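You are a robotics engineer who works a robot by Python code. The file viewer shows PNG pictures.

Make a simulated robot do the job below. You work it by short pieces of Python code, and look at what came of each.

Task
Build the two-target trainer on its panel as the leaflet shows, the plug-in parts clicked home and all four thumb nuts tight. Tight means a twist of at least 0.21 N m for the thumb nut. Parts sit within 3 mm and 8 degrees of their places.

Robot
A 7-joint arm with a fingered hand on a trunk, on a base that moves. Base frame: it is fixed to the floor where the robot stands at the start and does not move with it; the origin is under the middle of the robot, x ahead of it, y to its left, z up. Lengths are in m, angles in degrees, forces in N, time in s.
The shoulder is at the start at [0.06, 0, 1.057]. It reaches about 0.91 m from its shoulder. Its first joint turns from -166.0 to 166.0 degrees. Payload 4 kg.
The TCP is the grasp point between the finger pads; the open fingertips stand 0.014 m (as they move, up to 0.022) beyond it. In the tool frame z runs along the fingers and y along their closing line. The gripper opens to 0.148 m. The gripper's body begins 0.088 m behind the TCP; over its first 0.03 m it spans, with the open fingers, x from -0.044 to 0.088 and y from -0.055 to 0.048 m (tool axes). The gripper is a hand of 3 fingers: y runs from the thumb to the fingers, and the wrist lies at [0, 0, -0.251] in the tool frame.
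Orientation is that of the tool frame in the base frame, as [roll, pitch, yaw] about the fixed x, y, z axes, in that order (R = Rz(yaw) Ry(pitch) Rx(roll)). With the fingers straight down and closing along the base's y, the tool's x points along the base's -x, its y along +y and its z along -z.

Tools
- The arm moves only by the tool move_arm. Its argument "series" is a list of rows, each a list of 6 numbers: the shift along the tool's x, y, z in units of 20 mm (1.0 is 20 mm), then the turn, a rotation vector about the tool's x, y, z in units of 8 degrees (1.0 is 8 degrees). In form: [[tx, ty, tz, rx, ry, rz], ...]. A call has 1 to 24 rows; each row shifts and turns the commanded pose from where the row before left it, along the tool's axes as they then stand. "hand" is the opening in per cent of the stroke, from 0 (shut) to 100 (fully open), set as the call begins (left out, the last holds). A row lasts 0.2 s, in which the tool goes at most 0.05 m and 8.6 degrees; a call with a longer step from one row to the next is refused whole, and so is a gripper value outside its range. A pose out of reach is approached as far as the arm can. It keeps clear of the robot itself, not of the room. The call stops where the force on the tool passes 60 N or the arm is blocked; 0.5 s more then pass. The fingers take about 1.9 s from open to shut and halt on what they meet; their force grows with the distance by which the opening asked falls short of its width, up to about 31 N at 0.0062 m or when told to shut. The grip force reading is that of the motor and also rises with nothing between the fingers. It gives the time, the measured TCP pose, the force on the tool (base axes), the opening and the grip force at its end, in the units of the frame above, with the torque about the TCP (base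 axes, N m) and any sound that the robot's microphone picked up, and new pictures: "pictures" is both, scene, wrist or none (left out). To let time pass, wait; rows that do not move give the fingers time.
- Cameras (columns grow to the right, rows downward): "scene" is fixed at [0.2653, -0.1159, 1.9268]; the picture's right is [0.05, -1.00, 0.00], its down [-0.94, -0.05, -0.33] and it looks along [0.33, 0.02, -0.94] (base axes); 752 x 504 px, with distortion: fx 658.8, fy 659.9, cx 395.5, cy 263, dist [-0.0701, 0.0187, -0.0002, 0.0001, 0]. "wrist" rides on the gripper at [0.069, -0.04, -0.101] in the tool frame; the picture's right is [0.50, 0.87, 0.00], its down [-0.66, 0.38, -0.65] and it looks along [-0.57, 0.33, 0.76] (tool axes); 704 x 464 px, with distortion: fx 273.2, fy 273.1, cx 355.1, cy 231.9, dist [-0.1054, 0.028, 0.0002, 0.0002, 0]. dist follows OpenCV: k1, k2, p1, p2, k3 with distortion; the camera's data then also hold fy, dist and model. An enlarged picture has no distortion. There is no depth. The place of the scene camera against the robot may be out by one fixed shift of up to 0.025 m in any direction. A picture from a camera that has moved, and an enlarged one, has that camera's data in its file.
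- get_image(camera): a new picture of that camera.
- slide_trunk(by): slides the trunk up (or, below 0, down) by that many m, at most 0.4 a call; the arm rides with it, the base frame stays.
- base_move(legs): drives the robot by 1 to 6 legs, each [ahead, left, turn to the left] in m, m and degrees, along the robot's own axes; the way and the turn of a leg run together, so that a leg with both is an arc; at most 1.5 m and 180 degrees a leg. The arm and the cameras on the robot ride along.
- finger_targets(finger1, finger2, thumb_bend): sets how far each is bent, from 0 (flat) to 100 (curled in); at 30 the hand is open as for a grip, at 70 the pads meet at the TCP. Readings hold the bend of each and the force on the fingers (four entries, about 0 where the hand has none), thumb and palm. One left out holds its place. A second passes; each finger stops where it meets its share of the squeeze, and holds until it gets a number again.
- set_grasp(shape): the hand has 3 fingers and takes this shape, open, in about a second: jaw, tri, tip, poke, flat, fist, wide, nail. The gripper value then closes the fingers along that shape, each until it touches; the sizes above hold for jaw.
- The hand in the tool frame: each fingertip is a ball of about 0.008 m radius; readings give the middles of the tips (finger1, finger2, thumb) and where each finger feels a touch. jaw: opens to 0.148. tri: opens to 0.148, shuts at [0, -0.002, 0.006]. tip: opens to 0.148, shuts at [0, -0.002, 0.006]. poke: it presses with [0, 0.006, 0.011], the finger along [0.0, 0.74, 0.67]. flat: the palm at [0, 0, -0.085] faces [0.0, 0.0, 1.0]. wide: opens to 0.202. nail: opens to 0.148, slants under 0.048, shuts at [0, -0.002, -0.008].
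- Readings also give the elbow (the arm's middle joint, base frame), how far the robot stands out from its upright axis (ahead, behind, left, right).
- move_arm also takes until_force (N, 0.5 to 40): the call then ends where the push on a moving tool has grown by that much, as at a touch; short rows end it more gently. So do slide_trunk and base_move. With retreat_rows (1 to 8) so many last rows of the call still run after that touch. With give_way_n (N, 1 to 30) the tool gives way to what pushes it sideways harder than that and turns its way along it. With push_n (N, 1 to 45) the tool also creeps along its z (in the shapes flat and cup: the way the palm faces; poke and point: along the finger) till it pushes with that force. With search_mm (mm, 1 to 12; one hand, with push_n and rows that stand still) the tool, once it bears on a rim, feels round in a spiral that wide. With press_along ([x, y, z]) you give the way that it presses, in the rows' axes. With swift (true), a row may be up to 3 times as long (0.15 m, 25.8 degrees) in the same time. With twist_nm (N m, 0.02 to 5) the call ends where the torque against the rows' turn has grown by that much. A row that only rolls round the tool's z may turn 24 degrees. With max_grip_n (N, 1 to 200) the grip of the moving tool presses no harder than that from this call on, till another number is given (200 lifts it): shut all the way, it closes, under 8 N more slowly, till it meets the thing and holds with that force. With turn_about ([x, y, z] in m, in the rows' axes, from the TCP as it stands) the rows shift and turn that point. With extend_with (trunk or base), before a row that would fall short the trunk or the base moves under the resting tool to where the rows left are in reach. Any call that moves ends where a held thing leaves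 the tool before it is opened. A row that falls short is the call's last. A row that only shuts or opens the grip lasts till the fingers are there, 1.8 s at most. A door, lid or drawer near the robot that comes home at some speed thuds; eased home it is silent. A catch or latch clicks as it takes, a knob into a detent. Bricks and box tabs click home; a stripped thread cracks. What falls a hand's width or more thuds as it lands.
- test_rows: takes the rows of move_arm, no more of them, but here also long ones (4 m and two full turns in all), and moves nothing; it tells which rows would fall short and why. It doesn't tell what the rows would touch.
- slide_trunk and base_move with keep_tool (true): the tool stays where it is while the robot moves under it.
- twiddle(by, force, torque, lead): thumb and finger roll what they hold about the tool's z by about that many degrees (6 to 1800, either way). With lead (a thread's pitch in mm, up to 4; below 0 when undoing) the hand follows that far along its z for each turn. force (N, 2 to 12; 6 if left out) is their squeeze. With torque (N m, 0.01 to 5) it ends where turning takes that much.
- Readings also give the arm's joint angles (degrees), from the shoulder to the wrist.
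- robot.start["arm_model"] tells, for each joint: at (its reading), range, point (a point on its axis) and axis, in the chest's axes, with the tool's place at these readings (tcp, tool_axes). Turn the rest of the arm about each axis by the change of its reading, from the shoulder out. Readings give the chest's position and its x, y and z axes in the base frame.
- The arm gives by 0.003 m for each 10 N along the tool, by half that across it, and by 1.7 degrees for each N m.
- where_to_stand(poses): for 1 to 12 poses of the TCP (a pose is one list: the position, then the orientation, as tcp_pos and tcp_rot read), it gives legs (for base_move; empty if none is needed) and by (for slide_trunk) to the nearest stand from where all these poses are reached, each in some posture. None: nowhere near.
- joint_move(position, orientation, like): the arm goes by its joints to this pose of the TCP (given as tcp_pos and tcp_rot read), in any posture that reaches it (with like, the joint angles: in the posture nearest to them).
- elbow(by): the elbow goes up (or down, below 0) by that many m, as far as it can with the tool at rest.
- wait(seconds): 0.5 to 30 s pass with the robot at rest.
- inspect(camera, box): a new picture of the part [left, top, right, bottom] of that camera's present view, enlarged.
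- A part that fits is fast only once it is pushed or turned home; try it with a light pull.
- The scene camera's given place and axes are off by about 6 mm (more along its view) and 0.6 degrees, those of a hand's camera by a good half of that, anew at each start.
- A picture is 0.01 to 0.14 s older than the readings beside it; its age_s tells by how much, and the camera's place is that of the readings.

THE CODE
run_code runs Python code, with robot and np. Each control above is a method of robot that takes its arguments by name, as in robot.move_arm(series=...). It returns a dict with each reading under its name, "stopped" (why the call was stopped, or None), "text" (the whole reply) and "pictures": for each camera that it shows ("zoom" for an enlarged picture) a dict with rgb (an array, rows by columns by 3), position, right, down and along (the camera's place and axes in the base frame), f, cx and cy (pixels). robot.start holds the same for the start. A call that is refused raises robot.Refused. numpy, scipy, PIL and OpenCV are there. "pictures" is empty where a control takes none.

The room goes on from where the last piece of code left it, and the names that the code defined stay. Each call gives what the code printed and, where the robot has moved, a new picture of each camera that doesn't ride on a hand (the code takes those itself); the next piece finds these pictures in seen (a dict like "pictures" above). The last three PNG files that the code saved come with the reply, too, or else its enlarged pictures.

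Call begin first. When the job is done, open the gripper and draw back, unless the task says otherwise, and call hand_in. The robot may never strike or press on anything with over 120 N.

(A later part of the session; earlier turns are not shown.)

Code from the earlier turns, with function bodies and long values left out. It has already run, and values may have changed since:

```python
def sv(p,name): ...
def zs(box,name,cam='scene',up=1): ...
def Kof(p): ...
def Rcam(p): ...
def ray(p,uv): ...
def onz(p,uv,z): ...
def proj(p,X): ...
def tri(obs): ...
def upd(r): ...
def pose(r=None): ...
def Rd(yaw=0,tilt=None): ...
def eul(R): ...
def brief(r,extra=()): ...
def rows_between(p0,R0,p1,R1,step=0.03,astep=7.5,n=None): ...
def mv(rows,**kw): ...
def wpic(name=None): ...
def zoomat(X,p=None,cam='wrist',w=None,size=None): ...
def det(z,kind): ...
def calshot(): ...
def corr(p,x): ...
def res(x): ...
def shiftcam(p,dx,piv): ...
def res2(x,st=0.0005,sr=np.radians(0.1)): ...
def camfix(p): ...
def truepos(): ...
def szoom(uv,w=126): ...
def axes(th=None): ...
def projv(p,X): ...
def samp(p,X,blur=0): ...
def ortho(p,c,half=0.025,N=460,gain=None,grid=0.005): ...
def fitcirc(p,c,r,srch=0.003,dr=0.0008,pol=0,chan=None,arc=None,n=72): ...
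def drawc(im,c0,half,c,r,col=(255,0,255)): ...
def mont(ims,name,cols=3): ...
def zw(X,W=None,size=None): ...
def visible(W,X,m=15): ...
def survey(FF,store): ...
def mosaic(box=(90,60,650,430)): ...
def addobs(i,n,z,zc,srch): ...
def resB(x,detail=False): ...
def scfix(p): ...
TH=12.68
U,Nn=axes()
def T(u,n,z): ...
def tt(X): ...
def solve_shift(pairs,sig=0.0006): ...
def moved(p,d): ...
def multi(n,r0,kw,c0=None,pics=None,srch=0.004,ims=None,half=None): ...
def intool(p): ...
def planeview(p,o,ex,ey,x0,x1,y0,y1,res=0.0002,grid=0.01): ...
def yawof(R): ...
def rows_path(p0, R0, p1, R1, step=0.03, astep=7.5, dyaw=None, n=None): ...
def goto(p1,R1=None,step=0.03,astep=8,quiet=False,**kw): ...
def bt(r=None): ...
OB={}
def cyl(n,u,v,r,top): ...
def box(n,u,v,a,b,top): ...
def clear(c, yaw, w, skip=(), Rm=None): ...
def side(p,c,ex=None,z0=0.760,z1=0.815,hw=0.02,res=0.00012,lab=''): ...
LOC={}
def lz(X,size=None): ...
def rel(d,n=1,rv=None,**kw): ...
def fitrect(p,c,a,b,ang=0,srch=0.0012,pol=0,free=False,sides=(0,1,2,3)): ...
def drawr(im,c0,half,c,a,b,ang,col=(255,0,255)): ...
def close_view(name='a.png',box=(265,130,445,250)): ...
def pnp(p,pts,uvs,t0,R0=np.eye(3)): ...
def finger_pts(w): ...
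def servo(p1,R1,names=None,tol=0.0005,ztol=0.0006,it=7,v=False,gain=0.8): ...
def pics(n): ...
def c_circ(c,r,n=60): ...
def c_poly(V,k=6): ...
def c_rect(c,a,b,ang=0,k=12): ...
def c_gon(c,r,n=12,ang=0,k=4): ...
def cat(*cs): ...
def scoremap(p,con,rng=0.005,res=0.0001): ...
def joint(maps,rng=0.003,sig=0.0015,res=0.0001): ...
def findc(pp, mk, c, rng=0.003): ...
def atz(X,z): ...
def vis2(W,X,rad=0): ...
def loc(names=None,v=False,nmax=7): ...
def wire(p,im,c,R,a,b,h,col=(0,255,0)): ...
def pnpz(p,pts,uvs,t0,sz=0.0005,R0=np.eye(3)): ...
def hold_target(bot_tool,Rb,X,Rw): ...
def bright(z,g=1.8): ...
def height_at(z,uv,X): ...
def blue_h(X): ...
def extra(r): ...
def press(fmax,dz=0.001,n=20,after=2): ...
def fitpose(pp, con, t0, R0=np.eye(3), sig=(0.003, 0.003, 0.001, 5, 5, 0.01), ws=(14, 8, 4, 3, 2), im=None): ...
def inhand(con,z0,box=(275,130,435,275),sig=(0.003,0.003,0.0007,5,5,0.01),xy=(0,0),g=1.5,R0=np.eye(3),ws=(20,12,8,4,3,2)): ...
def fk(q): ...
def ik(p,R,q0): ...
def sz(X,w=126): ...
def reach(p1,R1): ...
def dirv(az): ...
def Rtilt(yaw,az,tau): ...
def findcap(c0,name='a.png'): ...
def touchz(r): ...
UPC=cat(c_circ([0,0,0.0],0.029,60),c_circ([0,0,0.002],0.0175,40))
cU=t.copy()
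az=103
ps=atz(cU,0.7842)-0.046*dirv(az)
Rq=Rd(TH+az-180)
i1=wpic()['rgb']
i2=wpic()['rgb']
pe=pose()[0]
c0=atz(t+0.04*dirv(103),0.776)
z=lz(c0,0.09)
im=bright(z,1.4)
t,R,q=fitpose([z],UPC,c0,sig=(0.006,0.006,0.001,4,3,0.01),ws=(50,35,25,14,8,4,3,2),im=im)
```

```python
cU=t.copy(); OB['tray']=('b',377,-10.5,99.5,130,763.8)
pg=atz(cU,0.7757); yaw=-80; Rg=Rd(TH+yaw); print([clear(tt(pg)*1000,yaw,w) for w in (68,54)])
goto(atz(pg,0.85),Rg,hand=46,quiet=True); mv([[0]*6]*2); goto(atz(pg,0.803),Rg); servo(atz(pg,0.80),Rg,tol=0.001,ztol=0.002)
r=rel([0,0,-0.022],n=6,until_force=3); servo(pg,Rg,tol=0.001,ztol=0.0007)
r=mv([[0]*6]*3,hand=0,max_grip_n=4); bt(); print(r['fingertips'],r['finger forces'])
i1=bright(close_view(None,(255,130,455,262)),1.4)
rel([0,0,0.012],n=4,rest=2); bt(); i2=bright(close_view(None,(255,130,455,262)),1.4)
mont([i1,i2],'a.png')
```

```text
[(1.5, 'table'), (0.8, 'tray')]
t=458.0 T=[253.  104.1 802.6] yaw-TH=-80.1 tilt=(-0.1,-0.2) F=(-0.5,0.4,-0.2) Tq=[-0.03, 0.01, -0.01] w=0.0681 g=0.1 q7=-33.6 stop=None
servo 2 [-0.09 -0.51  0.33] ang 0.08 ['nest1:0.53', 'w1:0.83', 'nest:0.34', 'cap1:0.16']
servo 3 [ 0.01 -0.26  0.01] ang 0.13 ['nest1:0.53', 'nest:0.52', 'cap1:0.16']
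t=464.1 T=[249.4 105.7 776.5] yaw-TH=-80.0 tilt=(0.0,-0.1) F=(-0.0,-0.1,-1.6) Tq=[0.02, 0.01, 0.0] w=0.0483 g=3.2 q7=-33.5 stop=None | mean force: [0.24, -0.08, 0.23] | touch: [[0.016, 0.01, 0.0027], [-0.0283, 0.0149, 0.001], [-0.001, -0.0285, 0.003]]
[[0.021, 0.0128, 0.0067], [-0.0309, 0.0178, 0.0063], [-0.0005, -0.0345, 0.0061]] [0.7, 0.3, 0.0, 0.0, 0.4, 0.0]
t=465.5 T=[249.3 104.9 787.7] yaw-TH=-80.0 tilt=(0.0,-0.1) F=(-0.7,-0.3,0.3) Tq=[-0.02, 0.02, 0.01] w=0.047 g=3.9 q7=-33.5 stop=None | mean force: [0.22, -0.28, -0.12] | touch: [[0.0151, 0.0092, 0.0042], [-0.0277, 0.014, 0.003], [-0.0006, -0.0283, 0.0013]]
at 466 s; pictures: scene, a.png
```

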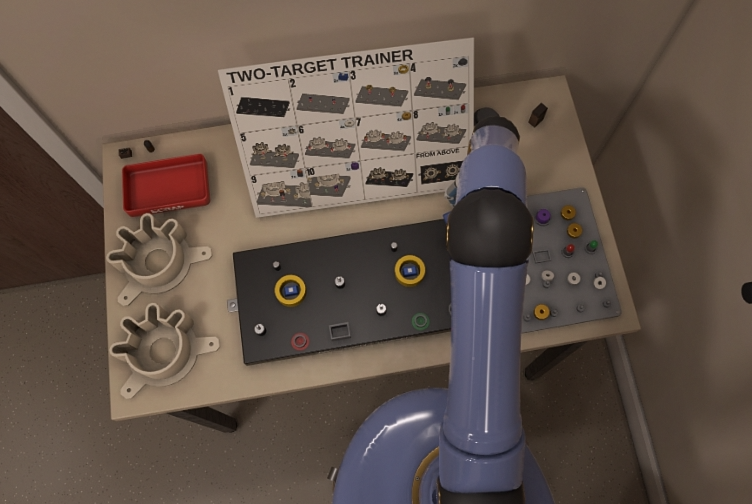

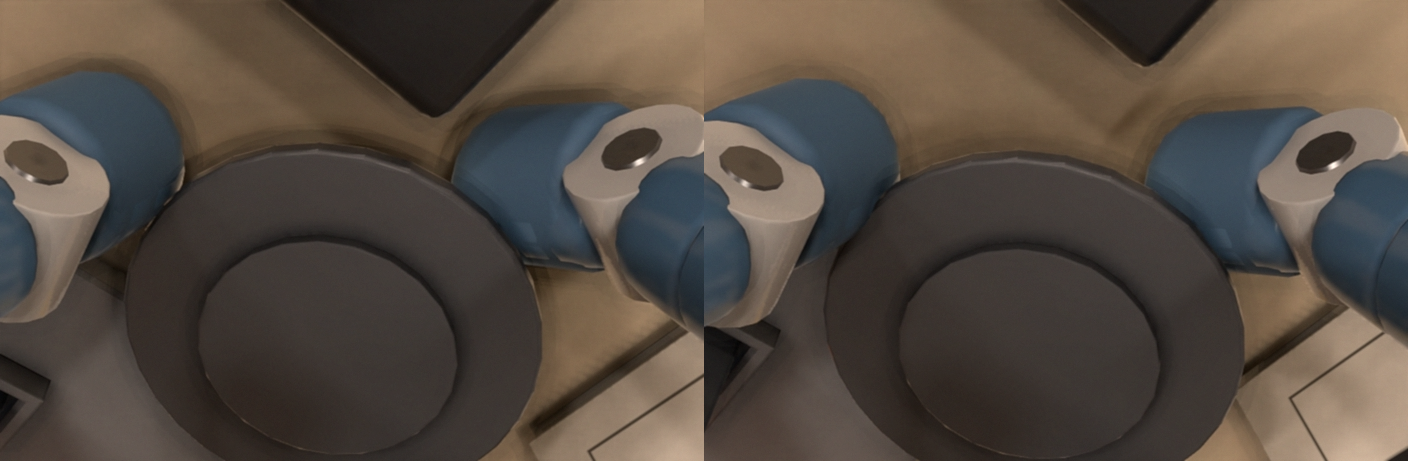

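```python
print([clear(np.array(c),-80,56) for c in ((270,125,795),(290,142,795),(310,156,795),(340,170,790),(345,170,776))])
goto(T(0.252,0.108,0.796),quiet=True); goto(T(0.29,0.142,0.796),step=0.008); goto(T(0.34,0.172,0.792),step=0.008); i1=wpic()['rgb']
r=rel([0,0,-0.02],n=10,until_force=2); bt()
mv([[0]*6]*2,hand=52); rel([0,0,0.05],n=3); goto(T(0.34,0.16,0.86),Rd(TH-30),hand=100); robot.wait(seconds=1); loc(v=True)
def findup(c0):
    z=lz(c0,0.1); im=bright(z,1.4)
    t,R,q=fitpose([z],UPC,c0,sig=(0.008,0.008,0.0007,2,2,0.01),ws=(50,35,25,14,8,4,3,2),im=im); print(tt(t)*1000,np.degrees([R[:,2]@U,R[:,2]@Nn]),q); return t,im
cU,im=findup(T(0.346,0.172,0.7744)); mont([i1,im],'a.png')
```

```text
[(15.0, 'tray'), (5.8, 'orange'), (15.0, 'tray'), (15.2, 'tray'), (1.8, 'table')]
t=468.0 T=[290.2 141.  795.5] yaw-TH=-80.0 tilt=(-0.1,-0.1) F=(0.7,0.9,0.1) Tq=[-0.02, 0.0, 0.01] w=0.0464 g=4.0 q7=-35.0 stop=None | touch: [[0.0152, 0.01, 0.0041], [-0.0265, 0.0136, 0.0036], [-0.0008, -0.0274, 0.0012]]
t=470.0 T=[337.7 171.4 793.3] yaw-TH=-80.0 tilt=(-0.1,-0.1) F=(0.3,-0.2,-0.8) Tq=[0.0, 0.0, -0.01] w=0.0471 g=3.6 q7=-37.1 stop=None | touch: [[0.0147, 0.0099, 0.0035], [-0.0255, 0.0147, 0.0028], [-0.0009, -0.0278, 0.0016]]
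t=472.8 T=[339.3 171.9 774.2] yaw-TH=-80.0 tilt=(0.0,-0.1) F=(-0.5,-0.8,1.1) Tq=[-0.03, -0.05, -0.03] w=0.0471 g=3.9 q7=-37.1 stop=stopped in row 10: the force on the tool changed by as much as was asked; the commanded pose now lies on the row's line, as far along as the tool got | touch: [[0.015, 0.0106, 0.0046], [-0.027, 0.0144, 0.0048], [-0.0013, -0.0285, 0.0014]] | stopped in row 10: the force on the tool changed by as much as was asked; the commanded pose now lies on the row's line, as far along as the tool got
t=478.2 T=[340.1 161.5 861.3] yaw-TH=-29.9 tilt=(0.3,-0.1) F=(-0.3,0.8,0.9) Tq=[0.0, 0.03, 0.01] w=0.1477 g=0.0 q7=-81.8 stop=None
loc [341.22 162.45 860.18] yaw -30.00 tilt 0.31 -0.13 ['scrBL:0.86', 'scrBR:0.40', 'cap1:0.29'] d [0.9 0.8 0.6]
[347.2404 175.543  774.1309] [-0.2622 -0.0814] 0.84
at 479 s; pictures: scene, a.png
```

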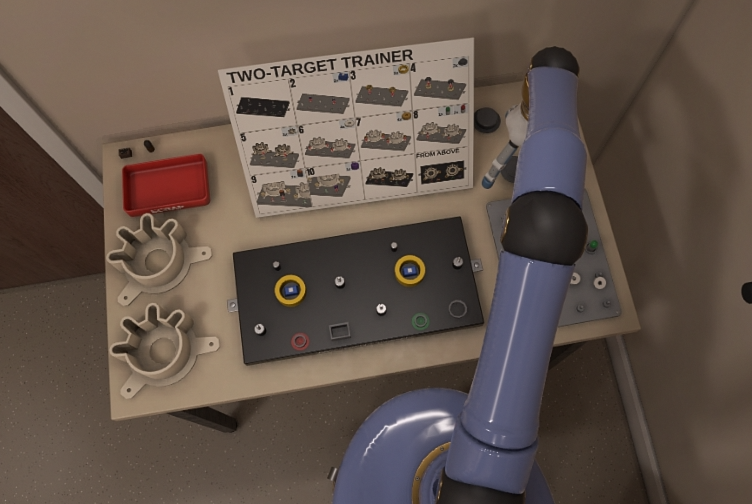

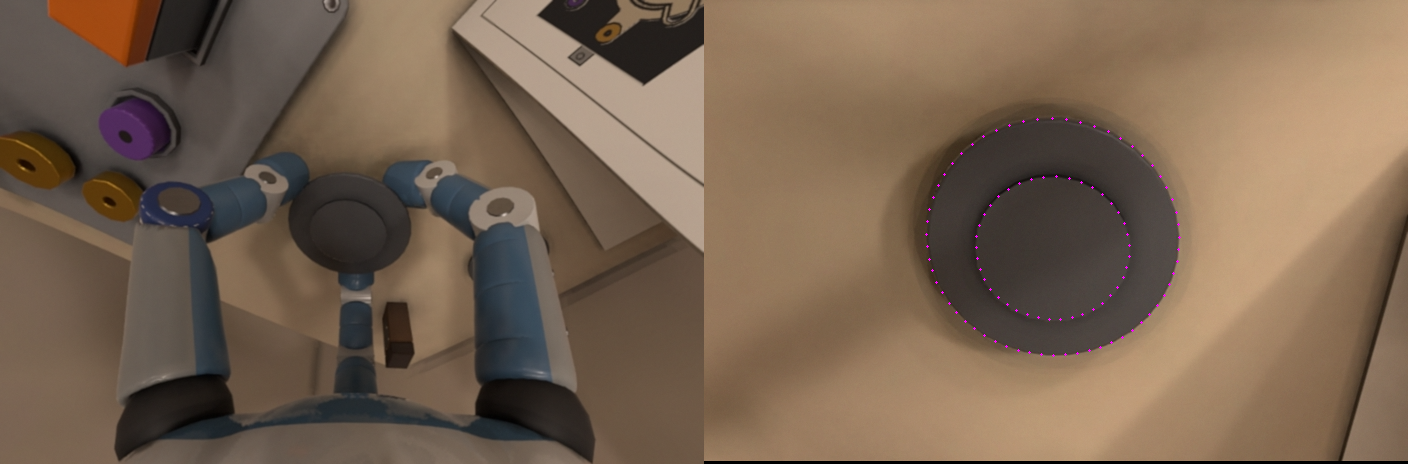

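```python
def finger_pts(w):
    out=[]
    for az,ww in zip((30,150,270),np.broadcast_to(w,3)):
        r=ww/2+8; B=np.array([40,-84.]); E=np.array([r,7.2]); L1,L2=48,55.5; d=min(np.linalg.norm(E-B),L1+L2-0.01); e=(E-B)/np.linalg.norm(E-B)
        a=(L1*L1-L2*L2+d*d)/2/d; K=B+a*e+np.sqrt(L1*L1-a*a)*np.array([e[1],-e[0]])
        pts=[(E+(K-E)*s,9+0.8*s) for s in np.linspace(0,1,15)]+[(K+(B-K)*s,10) for s in np.linspace(0.1,1,8)]
        c,s=np.cos(np.radians(az)),np.sin(np.radians(az)); out+=[[q[0]*c,q[0]*s,q[1],rad] for q,rad in pts]
    out+=[[0,0,-105,48],[0,0,-135,50],[0,0,-170,45],[0,0,-210,42],[0,0,-251,42],[75,-43,-110,22]]
    return np.array(out)
def leafdist(Q):
    o=np.array([260.8,155.5,763.]); e1=np.array([-0.9997,0.024,0]); e2=np.array([0.012,0.499,0.8665]); e2=e2-e1*(e2@e1); e2/=np.linalg.norm(e2); d=Q-o
    a=np.clip(d@e1,0,421); b=np.clip(d@e2,0,300); return np.linalg.norm(d-a[:,None]*e1-b[:,None]*e2,axis=1)-1.5
def clear(c,yaw,w,skip=(),Rm=None):
    P=finger_pts(w); R=Rd(TH+yaw) if Rm is None else Rm; Wd=P[:,:3]@R.T; Q=np.c_[Wd@U,Wd@Nn,Wd[:,2]]+c; best=(round(float((leafdist(Q)-P[:,3]).min()),1),'leaflet')
    for n,o in OB.items():
        if n in skip: continue
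        if o[0]=='c': h=np.maximum(np.hypot(Q[:,0]-o[1],Q[:,1]-o[2])-o[3],0)
        else: h=np.hypot(np.maximum(np.abs(Q[:,0]-o[1])-o[3],0),np.maximum(np.abs(Q[:,1]-o[2])-o[4],0))
        d=(np.hypot(h,np.maximum(Q[:,2]-o[-1],0))-P[:,3]).min()
        if d<best[0]: best=(round(float(d),1),n)
    return best
box('leafbase',50,250,424,188,763); cyl('cap1',318.7,297.7,29,777)
def ballpath(th,B):
    # ball centre (forward, height over the table) for cap angle th; B in the cap's frame (mm)
    def rot(v,a): a=np.radians(a); return np.array([v[0]*np.cos(a)+v[1]*np.sin(a),-v[0]*np.sin(a)+v[1]*np.cos(a)])
    Q=np.array([21,-14.]); Pp=np.array([29,0.]); t0=60.3
    t0=np.degrees(np.arctan2(14,8))
    if th<=t0: return np.array([21,0.])+rot(np.array(B)-Q,th)
    return np.array([21,0.])+rot(Pp-Q,t0)+rot(np.array(B)-Pp,th)
azf=22; Rf=Rtilt(azf,azf,20); rr=0.022
def tcp_for(fh,c=None): return atz(cU if c is None else c,0.758)+dirv(azf)*fh[0]/1000+[0,0,fh[1]/1000]-Rf@np.array([0,0.5*rr,0.0072])
for th in (0,15,30,45,60,75,90,105):
    s=min(1,th/45); B=(-31+6*s,-4.3-4*s); fh=ballpath(th,B); p=tcp_for(fh); print(th,fh.round(1),(tt(p)*1000).round(),clear(tt(p)*1000,0,(28,28,148),Rm=Rf,skip=('table',)))
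print(reach(tcp_for((-38,9.7)),Rf),reach(p,Rf))
r=upd(robot.finger_targets(finger1=62.6,finger2=62.6,thumb_bend=30)); r=upd(robot.wait(seconds=1)); print(r['fingertips'],r['bend'])
```

```text
0 [-31.    9.7] [326. 167. 778.] (-1.9, 'leaflet')
15 [-25.1  21. ] [331. 169. 790.] (3.6, 'leaflet')
30 [-17.1  30.1] [339. 172. 799.] (11.2, 'leaflet')
45 [-7.5 36.6] [348. 176. 805.] (19.9, 'leaflet')
60 [ 2.9 42.7] [357. 180. 811.] (29.4, 'leaflet')
75 [15.1 50. ] [369. 184. 819.] (40.5, 'leaflet')
90 [28.8 54. ] [381. 189. 823.] (52.7, 'leaflet')
105 [43.1 54.3] [394. 195. 823.] (55.5, 'burnt')
every row is in reach every row is in reach
[[0.0503, 0.0282, 0.0129], [-0.0496, 0.0282, 0.0121], [0.0002, -0.0839, 0.0053]] [42.0, 42.0, 31.0]
at 481 s; pictures: scene
```

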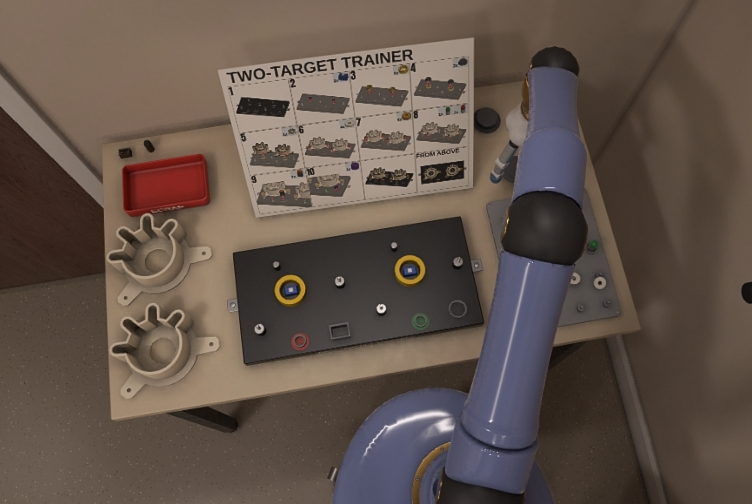

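```python
for k in range(3):
    r=upd(robot.finger_targets(finger1=62.6,finger2=62.6,thumb_bend=30)); print(r['fingertips'],r['bend'],extra(r))
for azf in (22,35,45,55):
  for tau in (10,20):
    Rf=Rtilt(azf,azf,tau); print(azf,tau,[clear(tt(tcp_for(fh))*1000,0,(28,28,148),Rm=Rf,skip=('table',)) for fh in ((-38,9.7),(-31,9.7),(-17,30),(43,54))])
sv(wpic(),'a.png')
```

```text
[[0.0382, 0.0218, 0.0128], [-0.0386, 0.0223, 0.0117], [-0.0003, -0.0833, 0.0058]] [49.0, 49.0, 31.0] []
[[0.0271, 0.0162, 0.0112], [-0.027, 0.0162, 0.0102], [-0.0007, -0.0894, 0.0032]] [56.0, 56.0, 30.0] []
[[0.0213, 0.0122, 0.0066], [-0.0213, 0.0124, 0.0072], [-0.0007, -0.0894, 0.0032]] [61.0, 61.0, 30.0] []
22 10 [(0.7, 'leaflet'), (7.2, 'leaflet'), (19.5, 'leaflet'), (55.4, 'burnt')]
22 20 [(-8.2, 'leaflet'), (-1.9, 'leaflet'), (11.2, 'leaflet'), (55.5, 'burnt')]
35 10 [(-2.2, 'leaflet'), (2.9, 'leaflet'), (14.3, 'leaflet'), (30.1, 'burnt')]
35 20 [(-6.1, 'leaflet'), (-2.7, 'leaflet'), (8.9, 'leaflet'), (40.3, 'burnt')]
45 10 [(5.3, 'tray'), (6.4, 'leaflet'), (15.4, 'leaflet'), (16.0, 'burnt')]
45 20 [(4.3, 'tray'), (4.3, 'leaflet'), (12.3, 'leaflet'), (30.7, 'burnt')]
55 10 [(4.2, 'tray'), (8.5, 'tray'), (21.0, 'leaflet'), (14.1, 'burnt')]
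55 20 [(3.2, 'tray'), (7.0, 'tray'), (20.1, 'leaflet'), (29.8, 'burnt')]
at 485 s; pictures: scene, a.png
```

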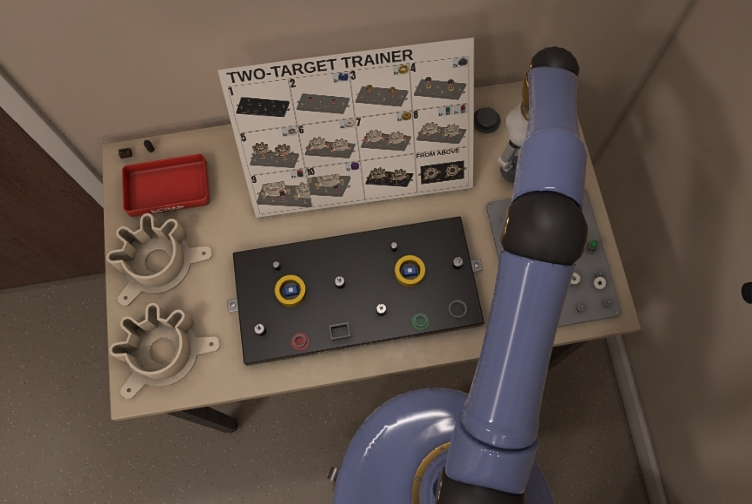

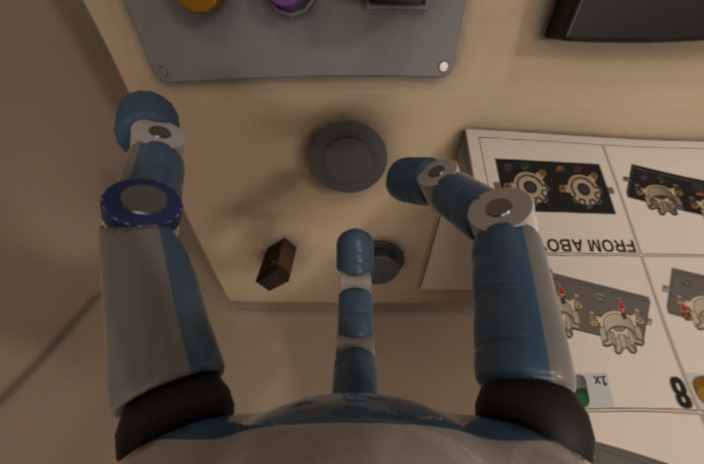

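```python
r=upd(robot.finger_targets(finger1=62.6,finger2=62.6,thumb_bend=30)); print(r['fingertips'])
ft=np.array(r['fingertips'])[:2].mean(0); rr=ft[1]*2; zb=ft[2]+0.0012; print(rr,zb)
def tcp_for(fh,c=None): return atz(cU if c is None else c,0.758)+dirv(azf)*fh[0]/1000+[0,0,fh[1]/1000]-Rf@np.array([0,0.5*rr,zb])
azf=-12; Rf=Rtilt(azf,azf,2)
print([clear(tt(tcp_for(fh))*1000,0,(30,30,160),Rm=Rf,skip=('table',)) for fh in ((-37,60),(-37,30),(-37,10.5),(0,10.5))])
goto(tcp_for((-30,70)),Rf); goto(tcp_for((-38,30)),Rf,step=0.015); servo(tcp_for((-38,26)),Rf,tol=0.001,ztol=0.002)
r=rel([0,0,-0.013],n=4,until_force=3); servo(tcp_for((-38,10.8)),Rf,tol=0.001,ztol=0.0007); i1=wpic()['rgb']
r=rel(0.038*dirv(azf),n=12,until_force=3); bt(); loc(v=True); i2=LOC['W']['rgb']
c1,im=findup(cU+0.031*dirv(azf)); mont([i1,i2,im],'a.png',cols=2)
```

```text
[[0.0207, 0.011, 0.006], [-0.0201, 0.0123, 0.0059], [0.0001, -0.0889, 0.0047]]
0.0233 0.00715
[(31.4, 'leaflet'), (23.1, 'leaflet'), (17.6, 'leaflet'), (25.4, 'tray')]
t=487.5 T=[326.3 179.3 833.5] yaw-TH=-11.6 tilt=(1.7,-0.7) F=(-0.1,-0.8,-0.2) Tq=[0.02, 0.0, 0.01] w=0.0861 g=0.0 q7=-95.0 stop=None
t=488.6 T=[324.1 181.1 800.6] yaw-TH=-12.3 tilt=(2.0,0.1) F=(1.2,-0.3,-0.2) Tq=[-0.03, 0.02, 0.02] w=0.0869 g=0.2 q7=-93.9 stop=None
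servo 2 [0.83 0.28 0.39] ang 0.27 ['scrBL:0.85', 'cap1:0.25']
servo 1 [ 0.88 -0.34  0.07] ang 0.17 ['scrBL:0.80', 'cap1:0.23']
t=494.7 T=[359.5 171.8 777.6] yaw-TH=-11.8 tilt=(1.9,-0.4) F=(-0.1,0.9,-0.8) Tq=[-0.03, -0.05, -0.01] w=0.0869 g=0.1 q7=-97.4 stop=None
loc [358.29 173.39 776.19] yaw -11.83 tilt 1.82 -0.47 ['scrBL:0.56', 'cap1:0.28'] d [ 0.7  0.4 -0.8]
[376.9901 169.0563 773.8251] [ 0.2198 -0.1228] 0.78
at 495 s; pictures: scene, a.png
```

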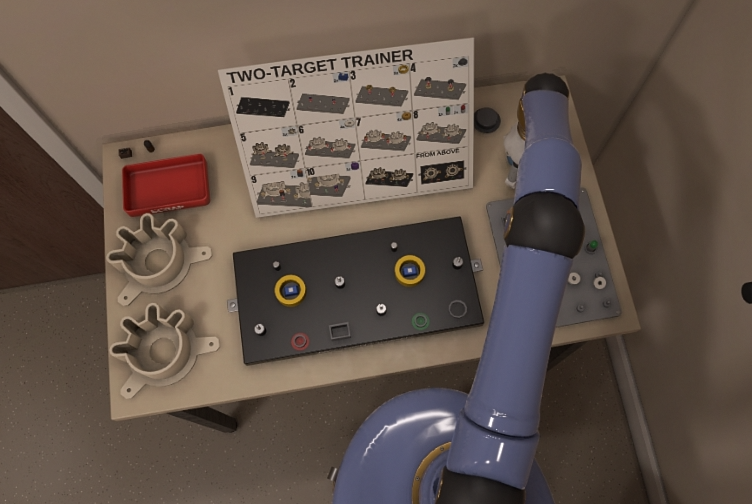

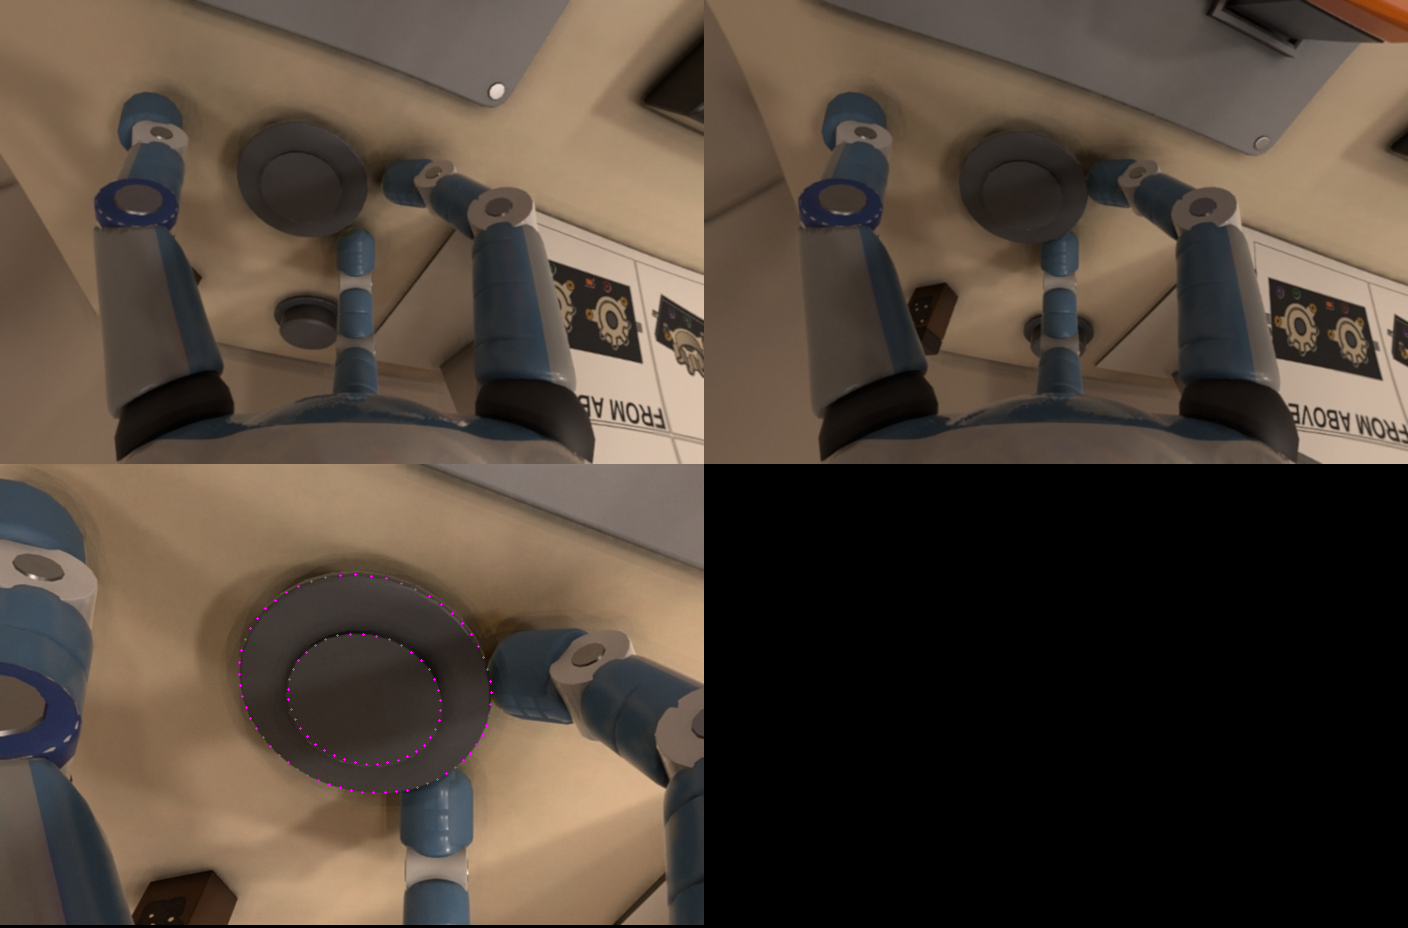

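```python
cU=atz(c1,0.7742); rel(-0.006*dirv(azf)+[0,0,0.004],n=2)
azf=0; Rf=Rtilt(azf,azf,18)
print([clear(tt(tcp_for(fh))*1000,0,(30,30,160),Rm=Rf,skip=('table',)) for fh in ((-38,14),(-31,9.7),(-17,30),(43,54))])
goto(tcp_for((-38,15)),Rf,astep=3); servo(tcp_for((-35,10.3)),Rf,tol=0.0008,ztol=0.0006); bt()
def Bof(th): s=min(1,th/45); return (-29.5+6*s,-3.9-4*s)
def arc(th0,th1,dth=4,start=None):
    pts=[np.array(start) if start is not None else ballpath(th0,Bof(th0))]+[ballpath(th,Bof(th)) for th in np.arange(th0 if start is not None else th0+dth,th1+0.1,dth)]
    R=pose()[1]; rows=[list(R.T@(dirv(azf)*(b-a)[0]+np.array([0,0,(b-a)[1]]))/20)+[0,0,0] for a,b in zip(pts[:-1],pts[1:])]
    return mv(rows,until_force=5)
ims=[wpic()['rgb']]
arc(0,12,start=(-35,10.3)); bt(); ims.append(wpic()['rgb'])
arc(12,28); bt(); ims.append(wpic()['rgb'])
mont(ims,'a.png',cols=2)
```

```text
[(19.7, 'tray'), (17.1, 'tray'), (29.3, 'tray'), (47.6, 'tray')]
t=497.2 T=[348.2 169.6 784.3] yaw-TH=-0.2 tilt=(17.5,0.3) F=(0.1,-0.3,-0.2) Tq=[0.03, -0.02, 0.02] w=0.0869 g=0.0 q7=-92.8 stop=None
servo 3 [-0.55 -0.54  0.34] ang 0.44 ['scrBL:0.77', 'cap1:0.24']
t=498.9 T=[351.3 167.3 779.1] yaw-TH=-0.1 tilt=(17.6,0.3) F=(1.0,0.7,0.2) Tq=[0.02, 0.02, -0.01] w=0.0869 g=0.1 q7=-92.9 stop=None
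t=500.1 T=[361.2 167.6 789.5] yaw-TH=0.0 tilt=(17.4,0.3) F=(-0.1,0.1,-0.2) Tq=[0.0, -0.02, -0.01] w=0.0869 g=0.1 q7=-94.3 stop=None
t=501.2 T=[367.7 167.1 799.3] yaw-TH=-0.1 tilt=(17.4,0.3) F=(-0.5,1.1,-0.4) Tq=[0.02, 0.04, -0.01] w=0.0869 g=0.1 q7=-95.4 stop=None
at 501 s; pictures: scene, a.png
```

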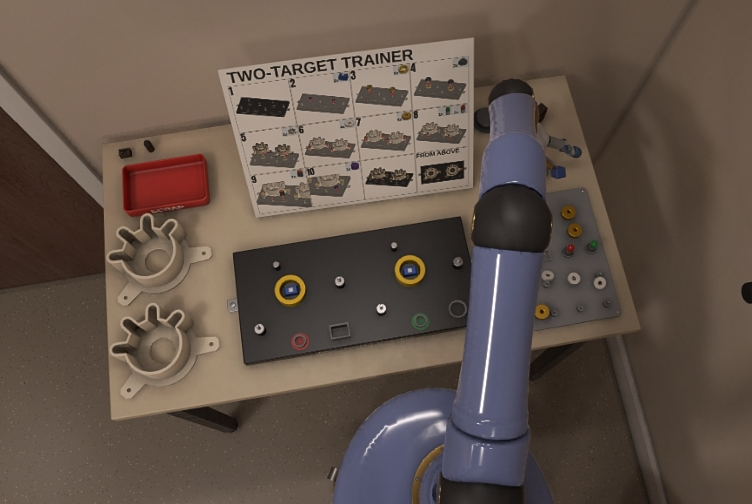

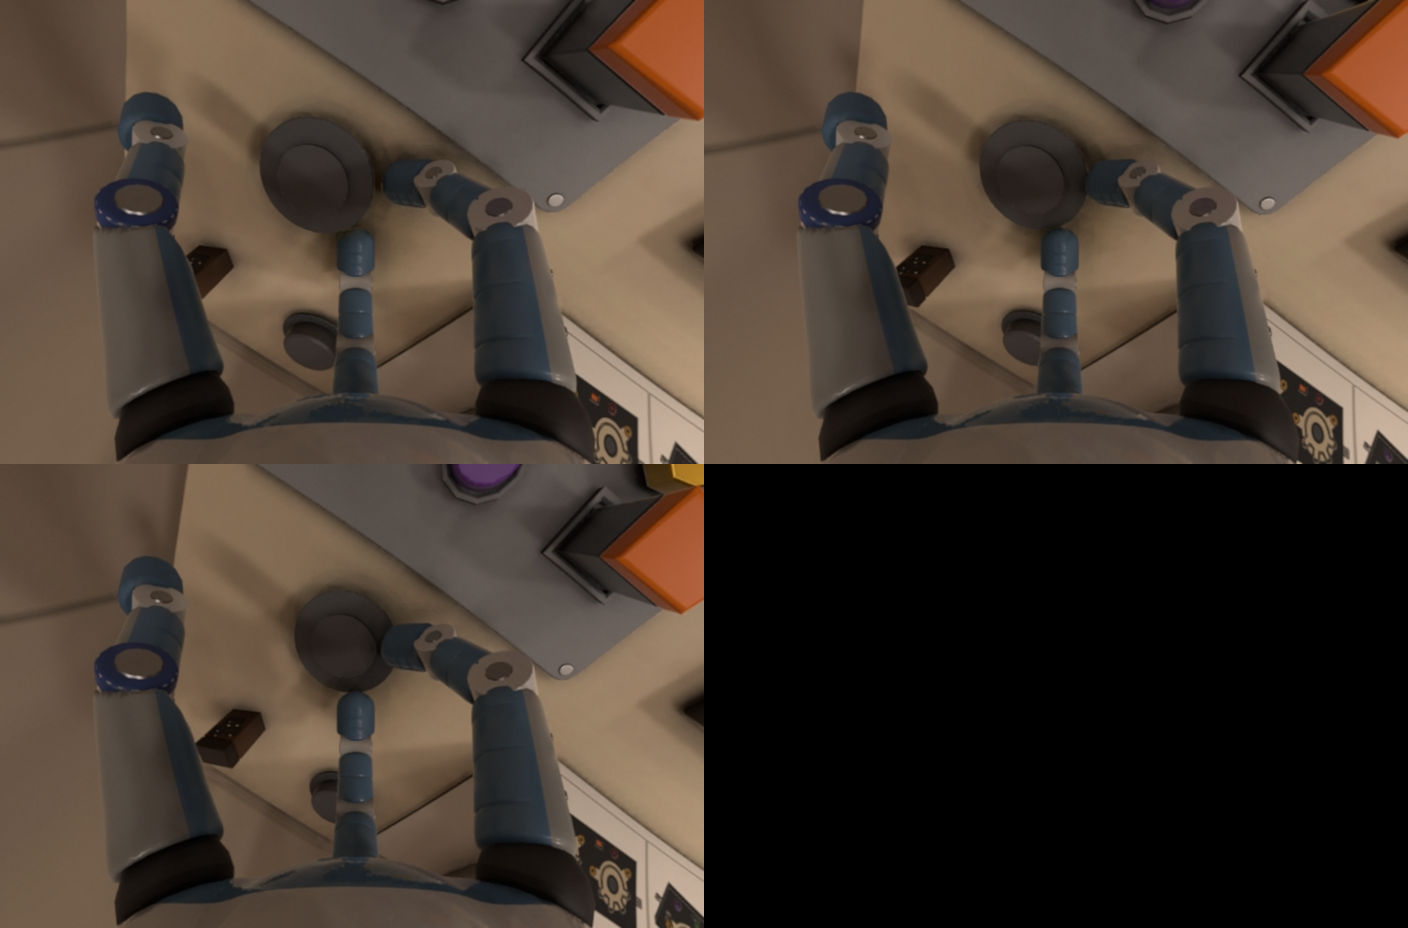

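```python
rel([0,0,0.05],n=3); goto(T(0.37,0.15,0.86),Rd(TH-30)); robot.wait(seconds=1); loc(v=True); cU,im=findup(cU+0.005*U); ims=[im]
for k in range(14):
    r=upd(robot.finger_targets(thumb_bend=100)); print(r['fingertips'],r['bend'],r['finger forces'])
    if r['bend'][2]>97: break
ims.append(wpic()['rgb']); mont(ims,'a.png')
```

```text
t=503.7 T=[368.7 150.1 858.3] yaw-TH=-30.0 tilt=(0.2,-0.2) F=(0.2,-0.1,0.5) Tq=[0.0, -0.01, -0.01] w=0.0869 g=0.0 q7=-85.2 stop=None
loc [368.2  150.97 859.7 ] yaw -29.90 tilt 0.29 -0.04 ['pu:0.53', 'scrBL:0.42', 'scrBR:0.36', 'cap1:0.31'] d [ 0.9 -0.2  2.8]
[383.3317 169.1957 775.1778] [-0.1136 -0.4871] 0.8
[[0.0207, 0.011, 0.006], [-0.0201, 0.0123, 0.0059], [0.0004, -0.0694, 0.0103]] [62.0, 62.0, 33.0] [0.1, 0.0, 0.0, 0.0, 0.1, 0.0]
[[0.0207, 0.011, 0.006], [-0.0201, 0.0123, 0.0059], [0.0001, -0.0466, 0.0112]] [62.0, 62.0, 58.0] [0.1, 0.0, 0.0, 0.0, 0.1, 0.0]
[[0.0207, 0.011, 0.006], [-0.0201, 0.0123, 0.0059], [0.0004, -0.0214, 0.0072]] [62.0, 62.0, 64.0] [0.0, 0.1, 0.0, 0.1, 0.0, 0.0]
[[0.0207, 0.011, 0.006], [-0.0201, 0.0123, 0.0059], [-0.0006, -0.001, -0.0039]] [62.0, 62.0, 68.0] [0.0, 0.0, 0.0, 0.0, 0.0, 0.1]
[[0.0207, 0.011, 0.006], [-0.0201, 0.0123, 0.0059], [0.0003, 0.016, -0.0161]] [62.0, 62.0, 89.0] [0.0, 0.0, 0.0, 0.0, 0.0, 0.1]
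[[0.0207, 0.011, 0.006], [-0.0201, 0.0123, 0.0059], [-0.0002, 0.0267, -0.0275]] [62.0, 62.0, 98.0] [0.0, 0.0, 0.1, 0.0, 0.0, 0.1]
at 512 s; pictures: scene, a.png
```

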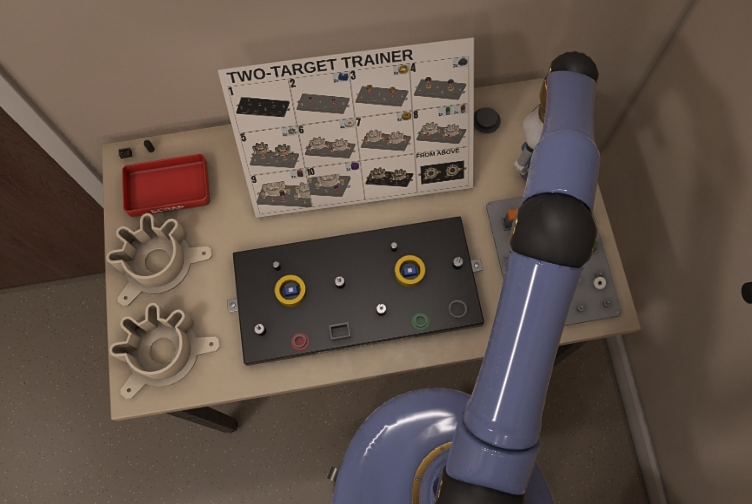

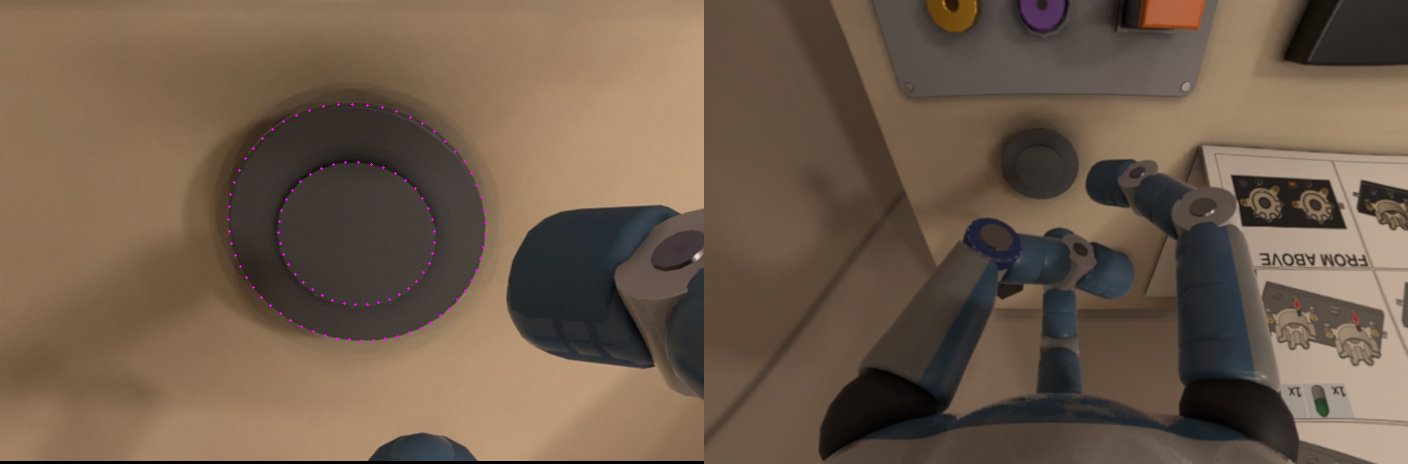

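```python
cU=atz(cU,0.7742); azf=182; Rf=Rtilt(azf,azf,8)
print(reach(tcp_for((-38,9.7)),Rf),[clear(tt(tcp_for(fh))*1000,0,(30,30,0),Rm=Rf,skip=('table',)) for fh in ((-38,14),(-17,30),(43,54),(70,54))])
goto(T(0.38,0.12,0.87),Rd(TH-110),quiet=True); goto(tcp_for((-36,70)),Rf); goto(tcp_for((-39,30)),Rf,step=0.015); servo(tcp_for((-38,26)),Rf,tol=0.001,ztol=0.002)
r=rel([0,0,-0.013],n=4,until_force=3); servo(tcp_for((-37,10.8)),Rf,tol=0.001,ztol=0.001)
r=rel([0,0,-0.005],n=7,until_force=1.5); bt(); loc(v=True); rel([0,0,0.001])
r=rel(0.010*dirv(azf),n=5,until_force=4); bt(); loc(v=True); ims=[bright(close_view(None,(215,100,455,258)),1.4)]
def steps(ds):
    R=pose()[1]; return mv([list(R.T@(dirv(azf)*a+np.array([0,0,b]))/20)+[0,0,0] for a,b in ds],until_force=5)
steps([(1.5,0.7),(1.5,1.2)]+[(1.5,1.6)]*4); bt(); ims.append(bright(close_view(None,(215,100,455,258)),1.4))
steps([(1.6,1.6)]*5); bt(); ims.append(bright(close_view(None,(215,100,455,258)),1.4))
mont(ims,'a.png',cols=2)
```

```text
every row is in reach [(21.6, 'tray'), (29.8, 'tray'), (15.2, 'leaflet'), (-7.5, 'leaflet')]
t=517.4 T=[409.4 169.1 836.4] yaw-TH=-178.0 tilt=(-8.0,-0.2) F=(0.1,-0.3,-0.5) Tq=[0.06, 0.01, 0.03] w=0.0373 g=0.0 q7=48.8 stop=None
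t=518.5 T=[410.  172.3 798. ] yaw-TH=-177.8 tilt=(-8.2,-0.4) F=(0.2,0.1,0.3) Tq=[0.01, 0.01, 0.0] w=0.0363 g=0.1 q7=48.7 stop=None
servo 1 [-0.37 -0.27 -0.48] ang 0.12 ['scrBL:0.51', 'nest:0.23', 'nest1:0.31', 'w1:0.81']
servo 1 [-0.79 -0.53 -0.35] ang 0.13 ['scrBL:0.54', 'nest:0.12', 'nest1:0.21', 'w1:0.79']
t=523.0 T=[408.7 171.3 777.6] yaw-TH=-177.8 tilt=(-8.1,-0.3) F=(-0.2,-0.2,1.2) Tq=[-0.01, -0.08, 0.03] w=0.0367 g=1.0 q7=48.0 stop=stopped in row 5: the force on the tool changed by as much as was asked; the commanded pose now lies on the row's line, as far along as the tool got | touch: [[0.0157, 0.0148, 0.0145], -, -] | stopped in row 5: the force on the tool changed by as much as was asked; the commanded pose now lies on the row's line, as far along as the tool got
loc [410.23 170.81 776.27] yaw -177.92 tilt -8.00 -0.34 ['scrBL:0.68', 'nest:0.17', 'nest1:0.21', 'w1:0.81'] d [ 2.1 -1.2 -0.8]
t=524.9 T=[397.4 169.1 777.7] yaw-TH=-177.8 tilt=(-8.1,-0.3) F=(0.7,0.5,0.9) Tq=[0.02, -0.02, 0.02] w=0.0359 g=0.7 q7=47.6 stop=None | touch: [[0.0152, 0.0167, 0.0167], -, -]
loc [399.85 169.4  776.88] yaw -177.88 tilt -8.01 -0.36 ['scrBL:0.71', 'nest1:0.20', 'w1:0.78'] d [ 1.3 -0.3 -0. ]
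t=526.6 T=[390.4 168.2 785.2] yaw-TH=-177.8 tilt=(-8.1,-0.3) F=(-0.1,-0.3,-0.2) Tq=[0.01, 0.04, -0.02] w=0.0358 g=0.1 q7=47.4 stop=None
t=528.1 T=[380.7 166.3 793.9] yaw-TH=-177.8 tilt=(-8.1,-0.3) F=(0.3,-0.4,-0.2) Tq=[0.01, -0.03, -0.02] w=0.0358 g=0.1 q7=47.7 stop=None
at 528 s; pictures: scene, a.png
```

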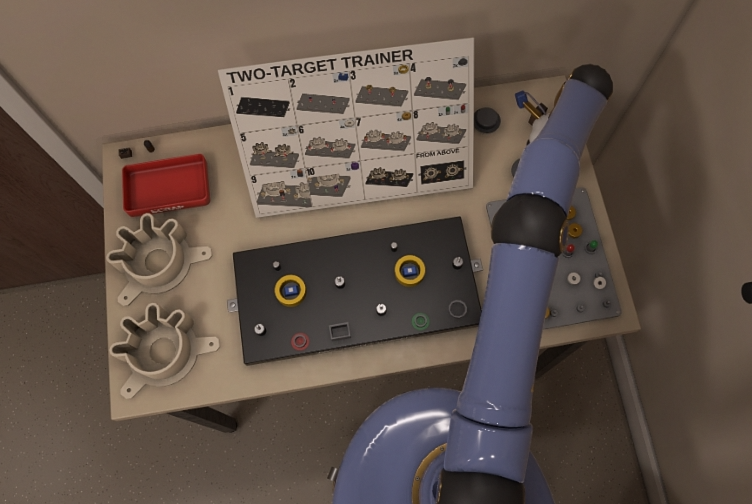

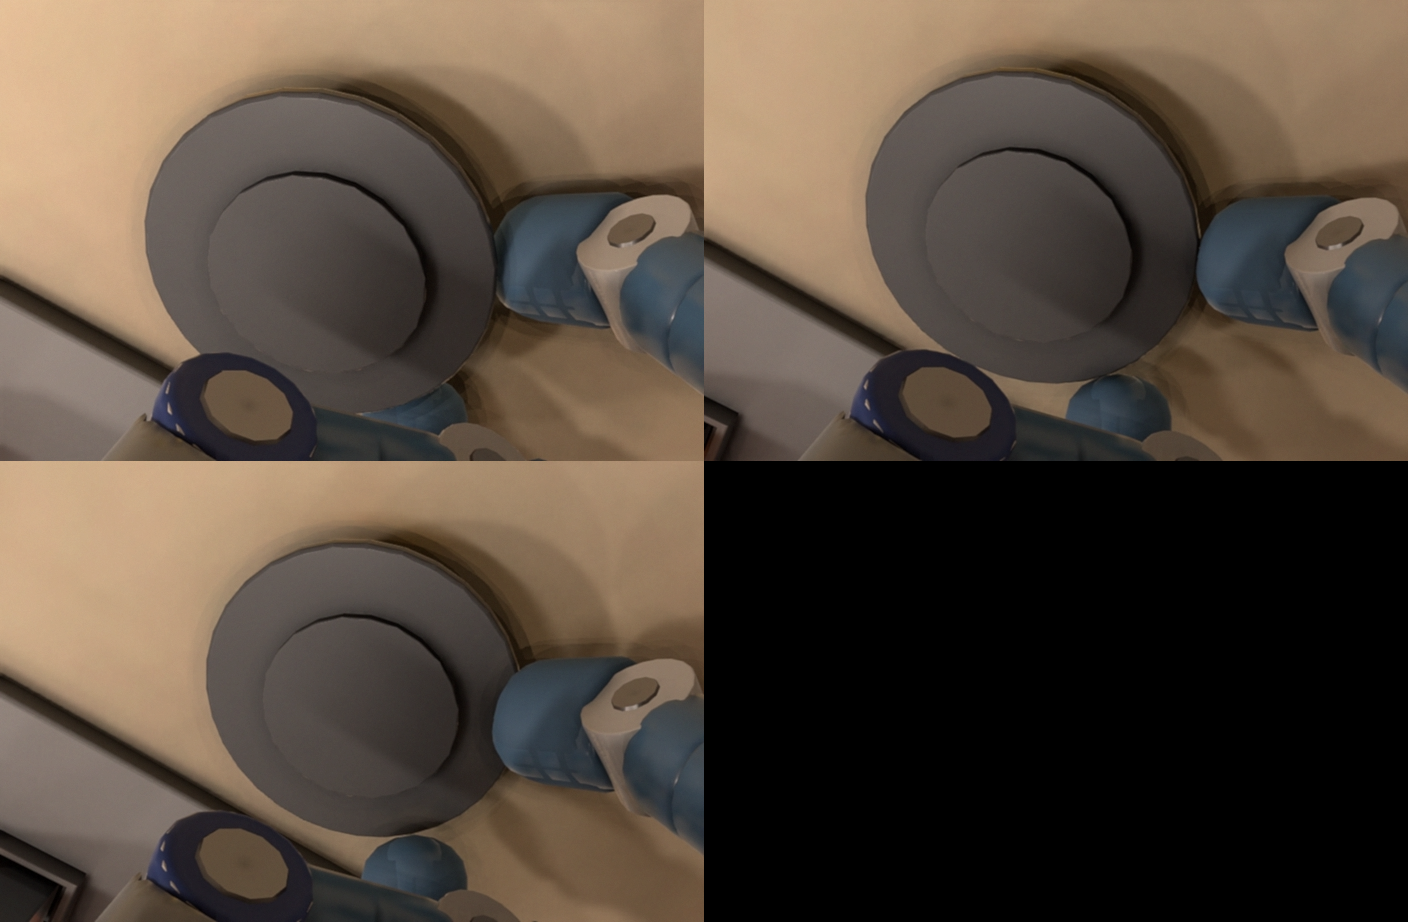

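```python
rel([0,0,0.06],n=3); goto(T(0.36,0.14,0.87),Rd(TH-80),quiet=True); upd(robot.set_grasp(shape='tip')); mv([[0]*6]*2,hand=100); robot.wait(seconds=1); loc(v=True)
cU,im=findup(cU-0.013*U); cU=atz(cU,0.7742)
pg=atz(cU,0.7757); yaw=-80; Rg=Rd(TH+yaw); print([clear(tt(pg)*1000,yaw,w,skip=('table',)) for w in (68,54)])
goto(atz(pg,0.85),Rg,hand=45,quiet=True); mv([[0]*6]*2); goto(atz(pg,0.803),Rg); servo(atz(pg,0.80),Rg,tol=0.0012,ztol=0.002)
r=rel([0,0,-0.022],n=6,until_force=3); servo(pg,Rg,tol=0.001,ztol=0.0008)
r=mv([[0]*6]*3,hand=0,max_grip_n=4); bt(); print(r['fingertips'],r['finger forces'])
rel([0,0,0.008],n=4,rest=2); bt()
t_,Rb,i2=inhand(cat(c_circ([0,0,0.0],0.029,60),c_circ([0,0,-0.002],0.0175,40)),0.0,box=(255,130,455,290),sig=(0.006,0.006,0.003,10,10,0.01),ws=(50,30,20,12,8,4,3,2))
mont([im,i2],'a.png')
```

```text
loc [360.44 141.2  869.77] yaw -79.78 tilt -0.11 -0.24 ['pu:0.78', 'scrBL:0.56', 'scrBR:0.18', 'cap1:0.29'] d [ 1.1 -0.   0.1]
[368.1552 168.0709 774.3187] [-0.0011 -0.0981] 0.77
[(-0.4, 'tray'), (5.6, 'tray')]
t=537.5 T=[367.7 169.8 804.4] yaw-TH=-80.3 tilt=(-0.1,0.2) F=(0.2,-0.0,0.9) Tq=[-0.01, 0.01, -0.02] w=0.0661 g=0.1 q7=-37.9 stop=None
servo 1 [-0.19  0.08 -0.27] ang 0.35 ['pu:0.79', 'cap1:0.13']
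servo 2 [ 0.46 -0.3   0.2 ] ang 0.30 ['pu:0.79']
t=542.9 T=[365.5 166.8 775.1] yaw-TH=-80.1 tilt=(-0.3,-0.2) F=(0.2,-0.3,-0.8) Tq=[-0.01, 0.0, -0.01] w=0.0439 g=3.4 q7=-39.2 stop=None | mean force: [-0.15, -0.05, 0.01] | touch: [[0.023, 0.0132, 0.0019], [-0.0231, 0.0139, 0.0014], [-0.0003, -0.0237, -0.0045]]
[[0.0259, 0.0139, 0.005], [-0.0258, 0.0146, 0.0048], [0.0, -0.026, 0.005]] [3.4, 3.6, 0.1, 0.0, 2.3, 0.0]
t=544.3 T=[367.6 167.3 784.4] yaw-TH=-80.1 tilt=(-0.3,-0.2) F=(0.5,0.6,0.3) Tq=[0.0, 0.01, 0.0] w=0.0413 g=3.9 q7=-39.3 stop=None | mean force: [-0.07, 0.13, -0.39] | touch: [[0.0216, 0.0137, 0.0021], [-0.0229, 0.0137, 0.0019], [0.0001, -0.0235, -0.0057]]
inhand [-0.28  4.69 -4.73] [ 0.5 -0.2  0. ] 0.74
at 544 s; pictures: scene, a.png
```

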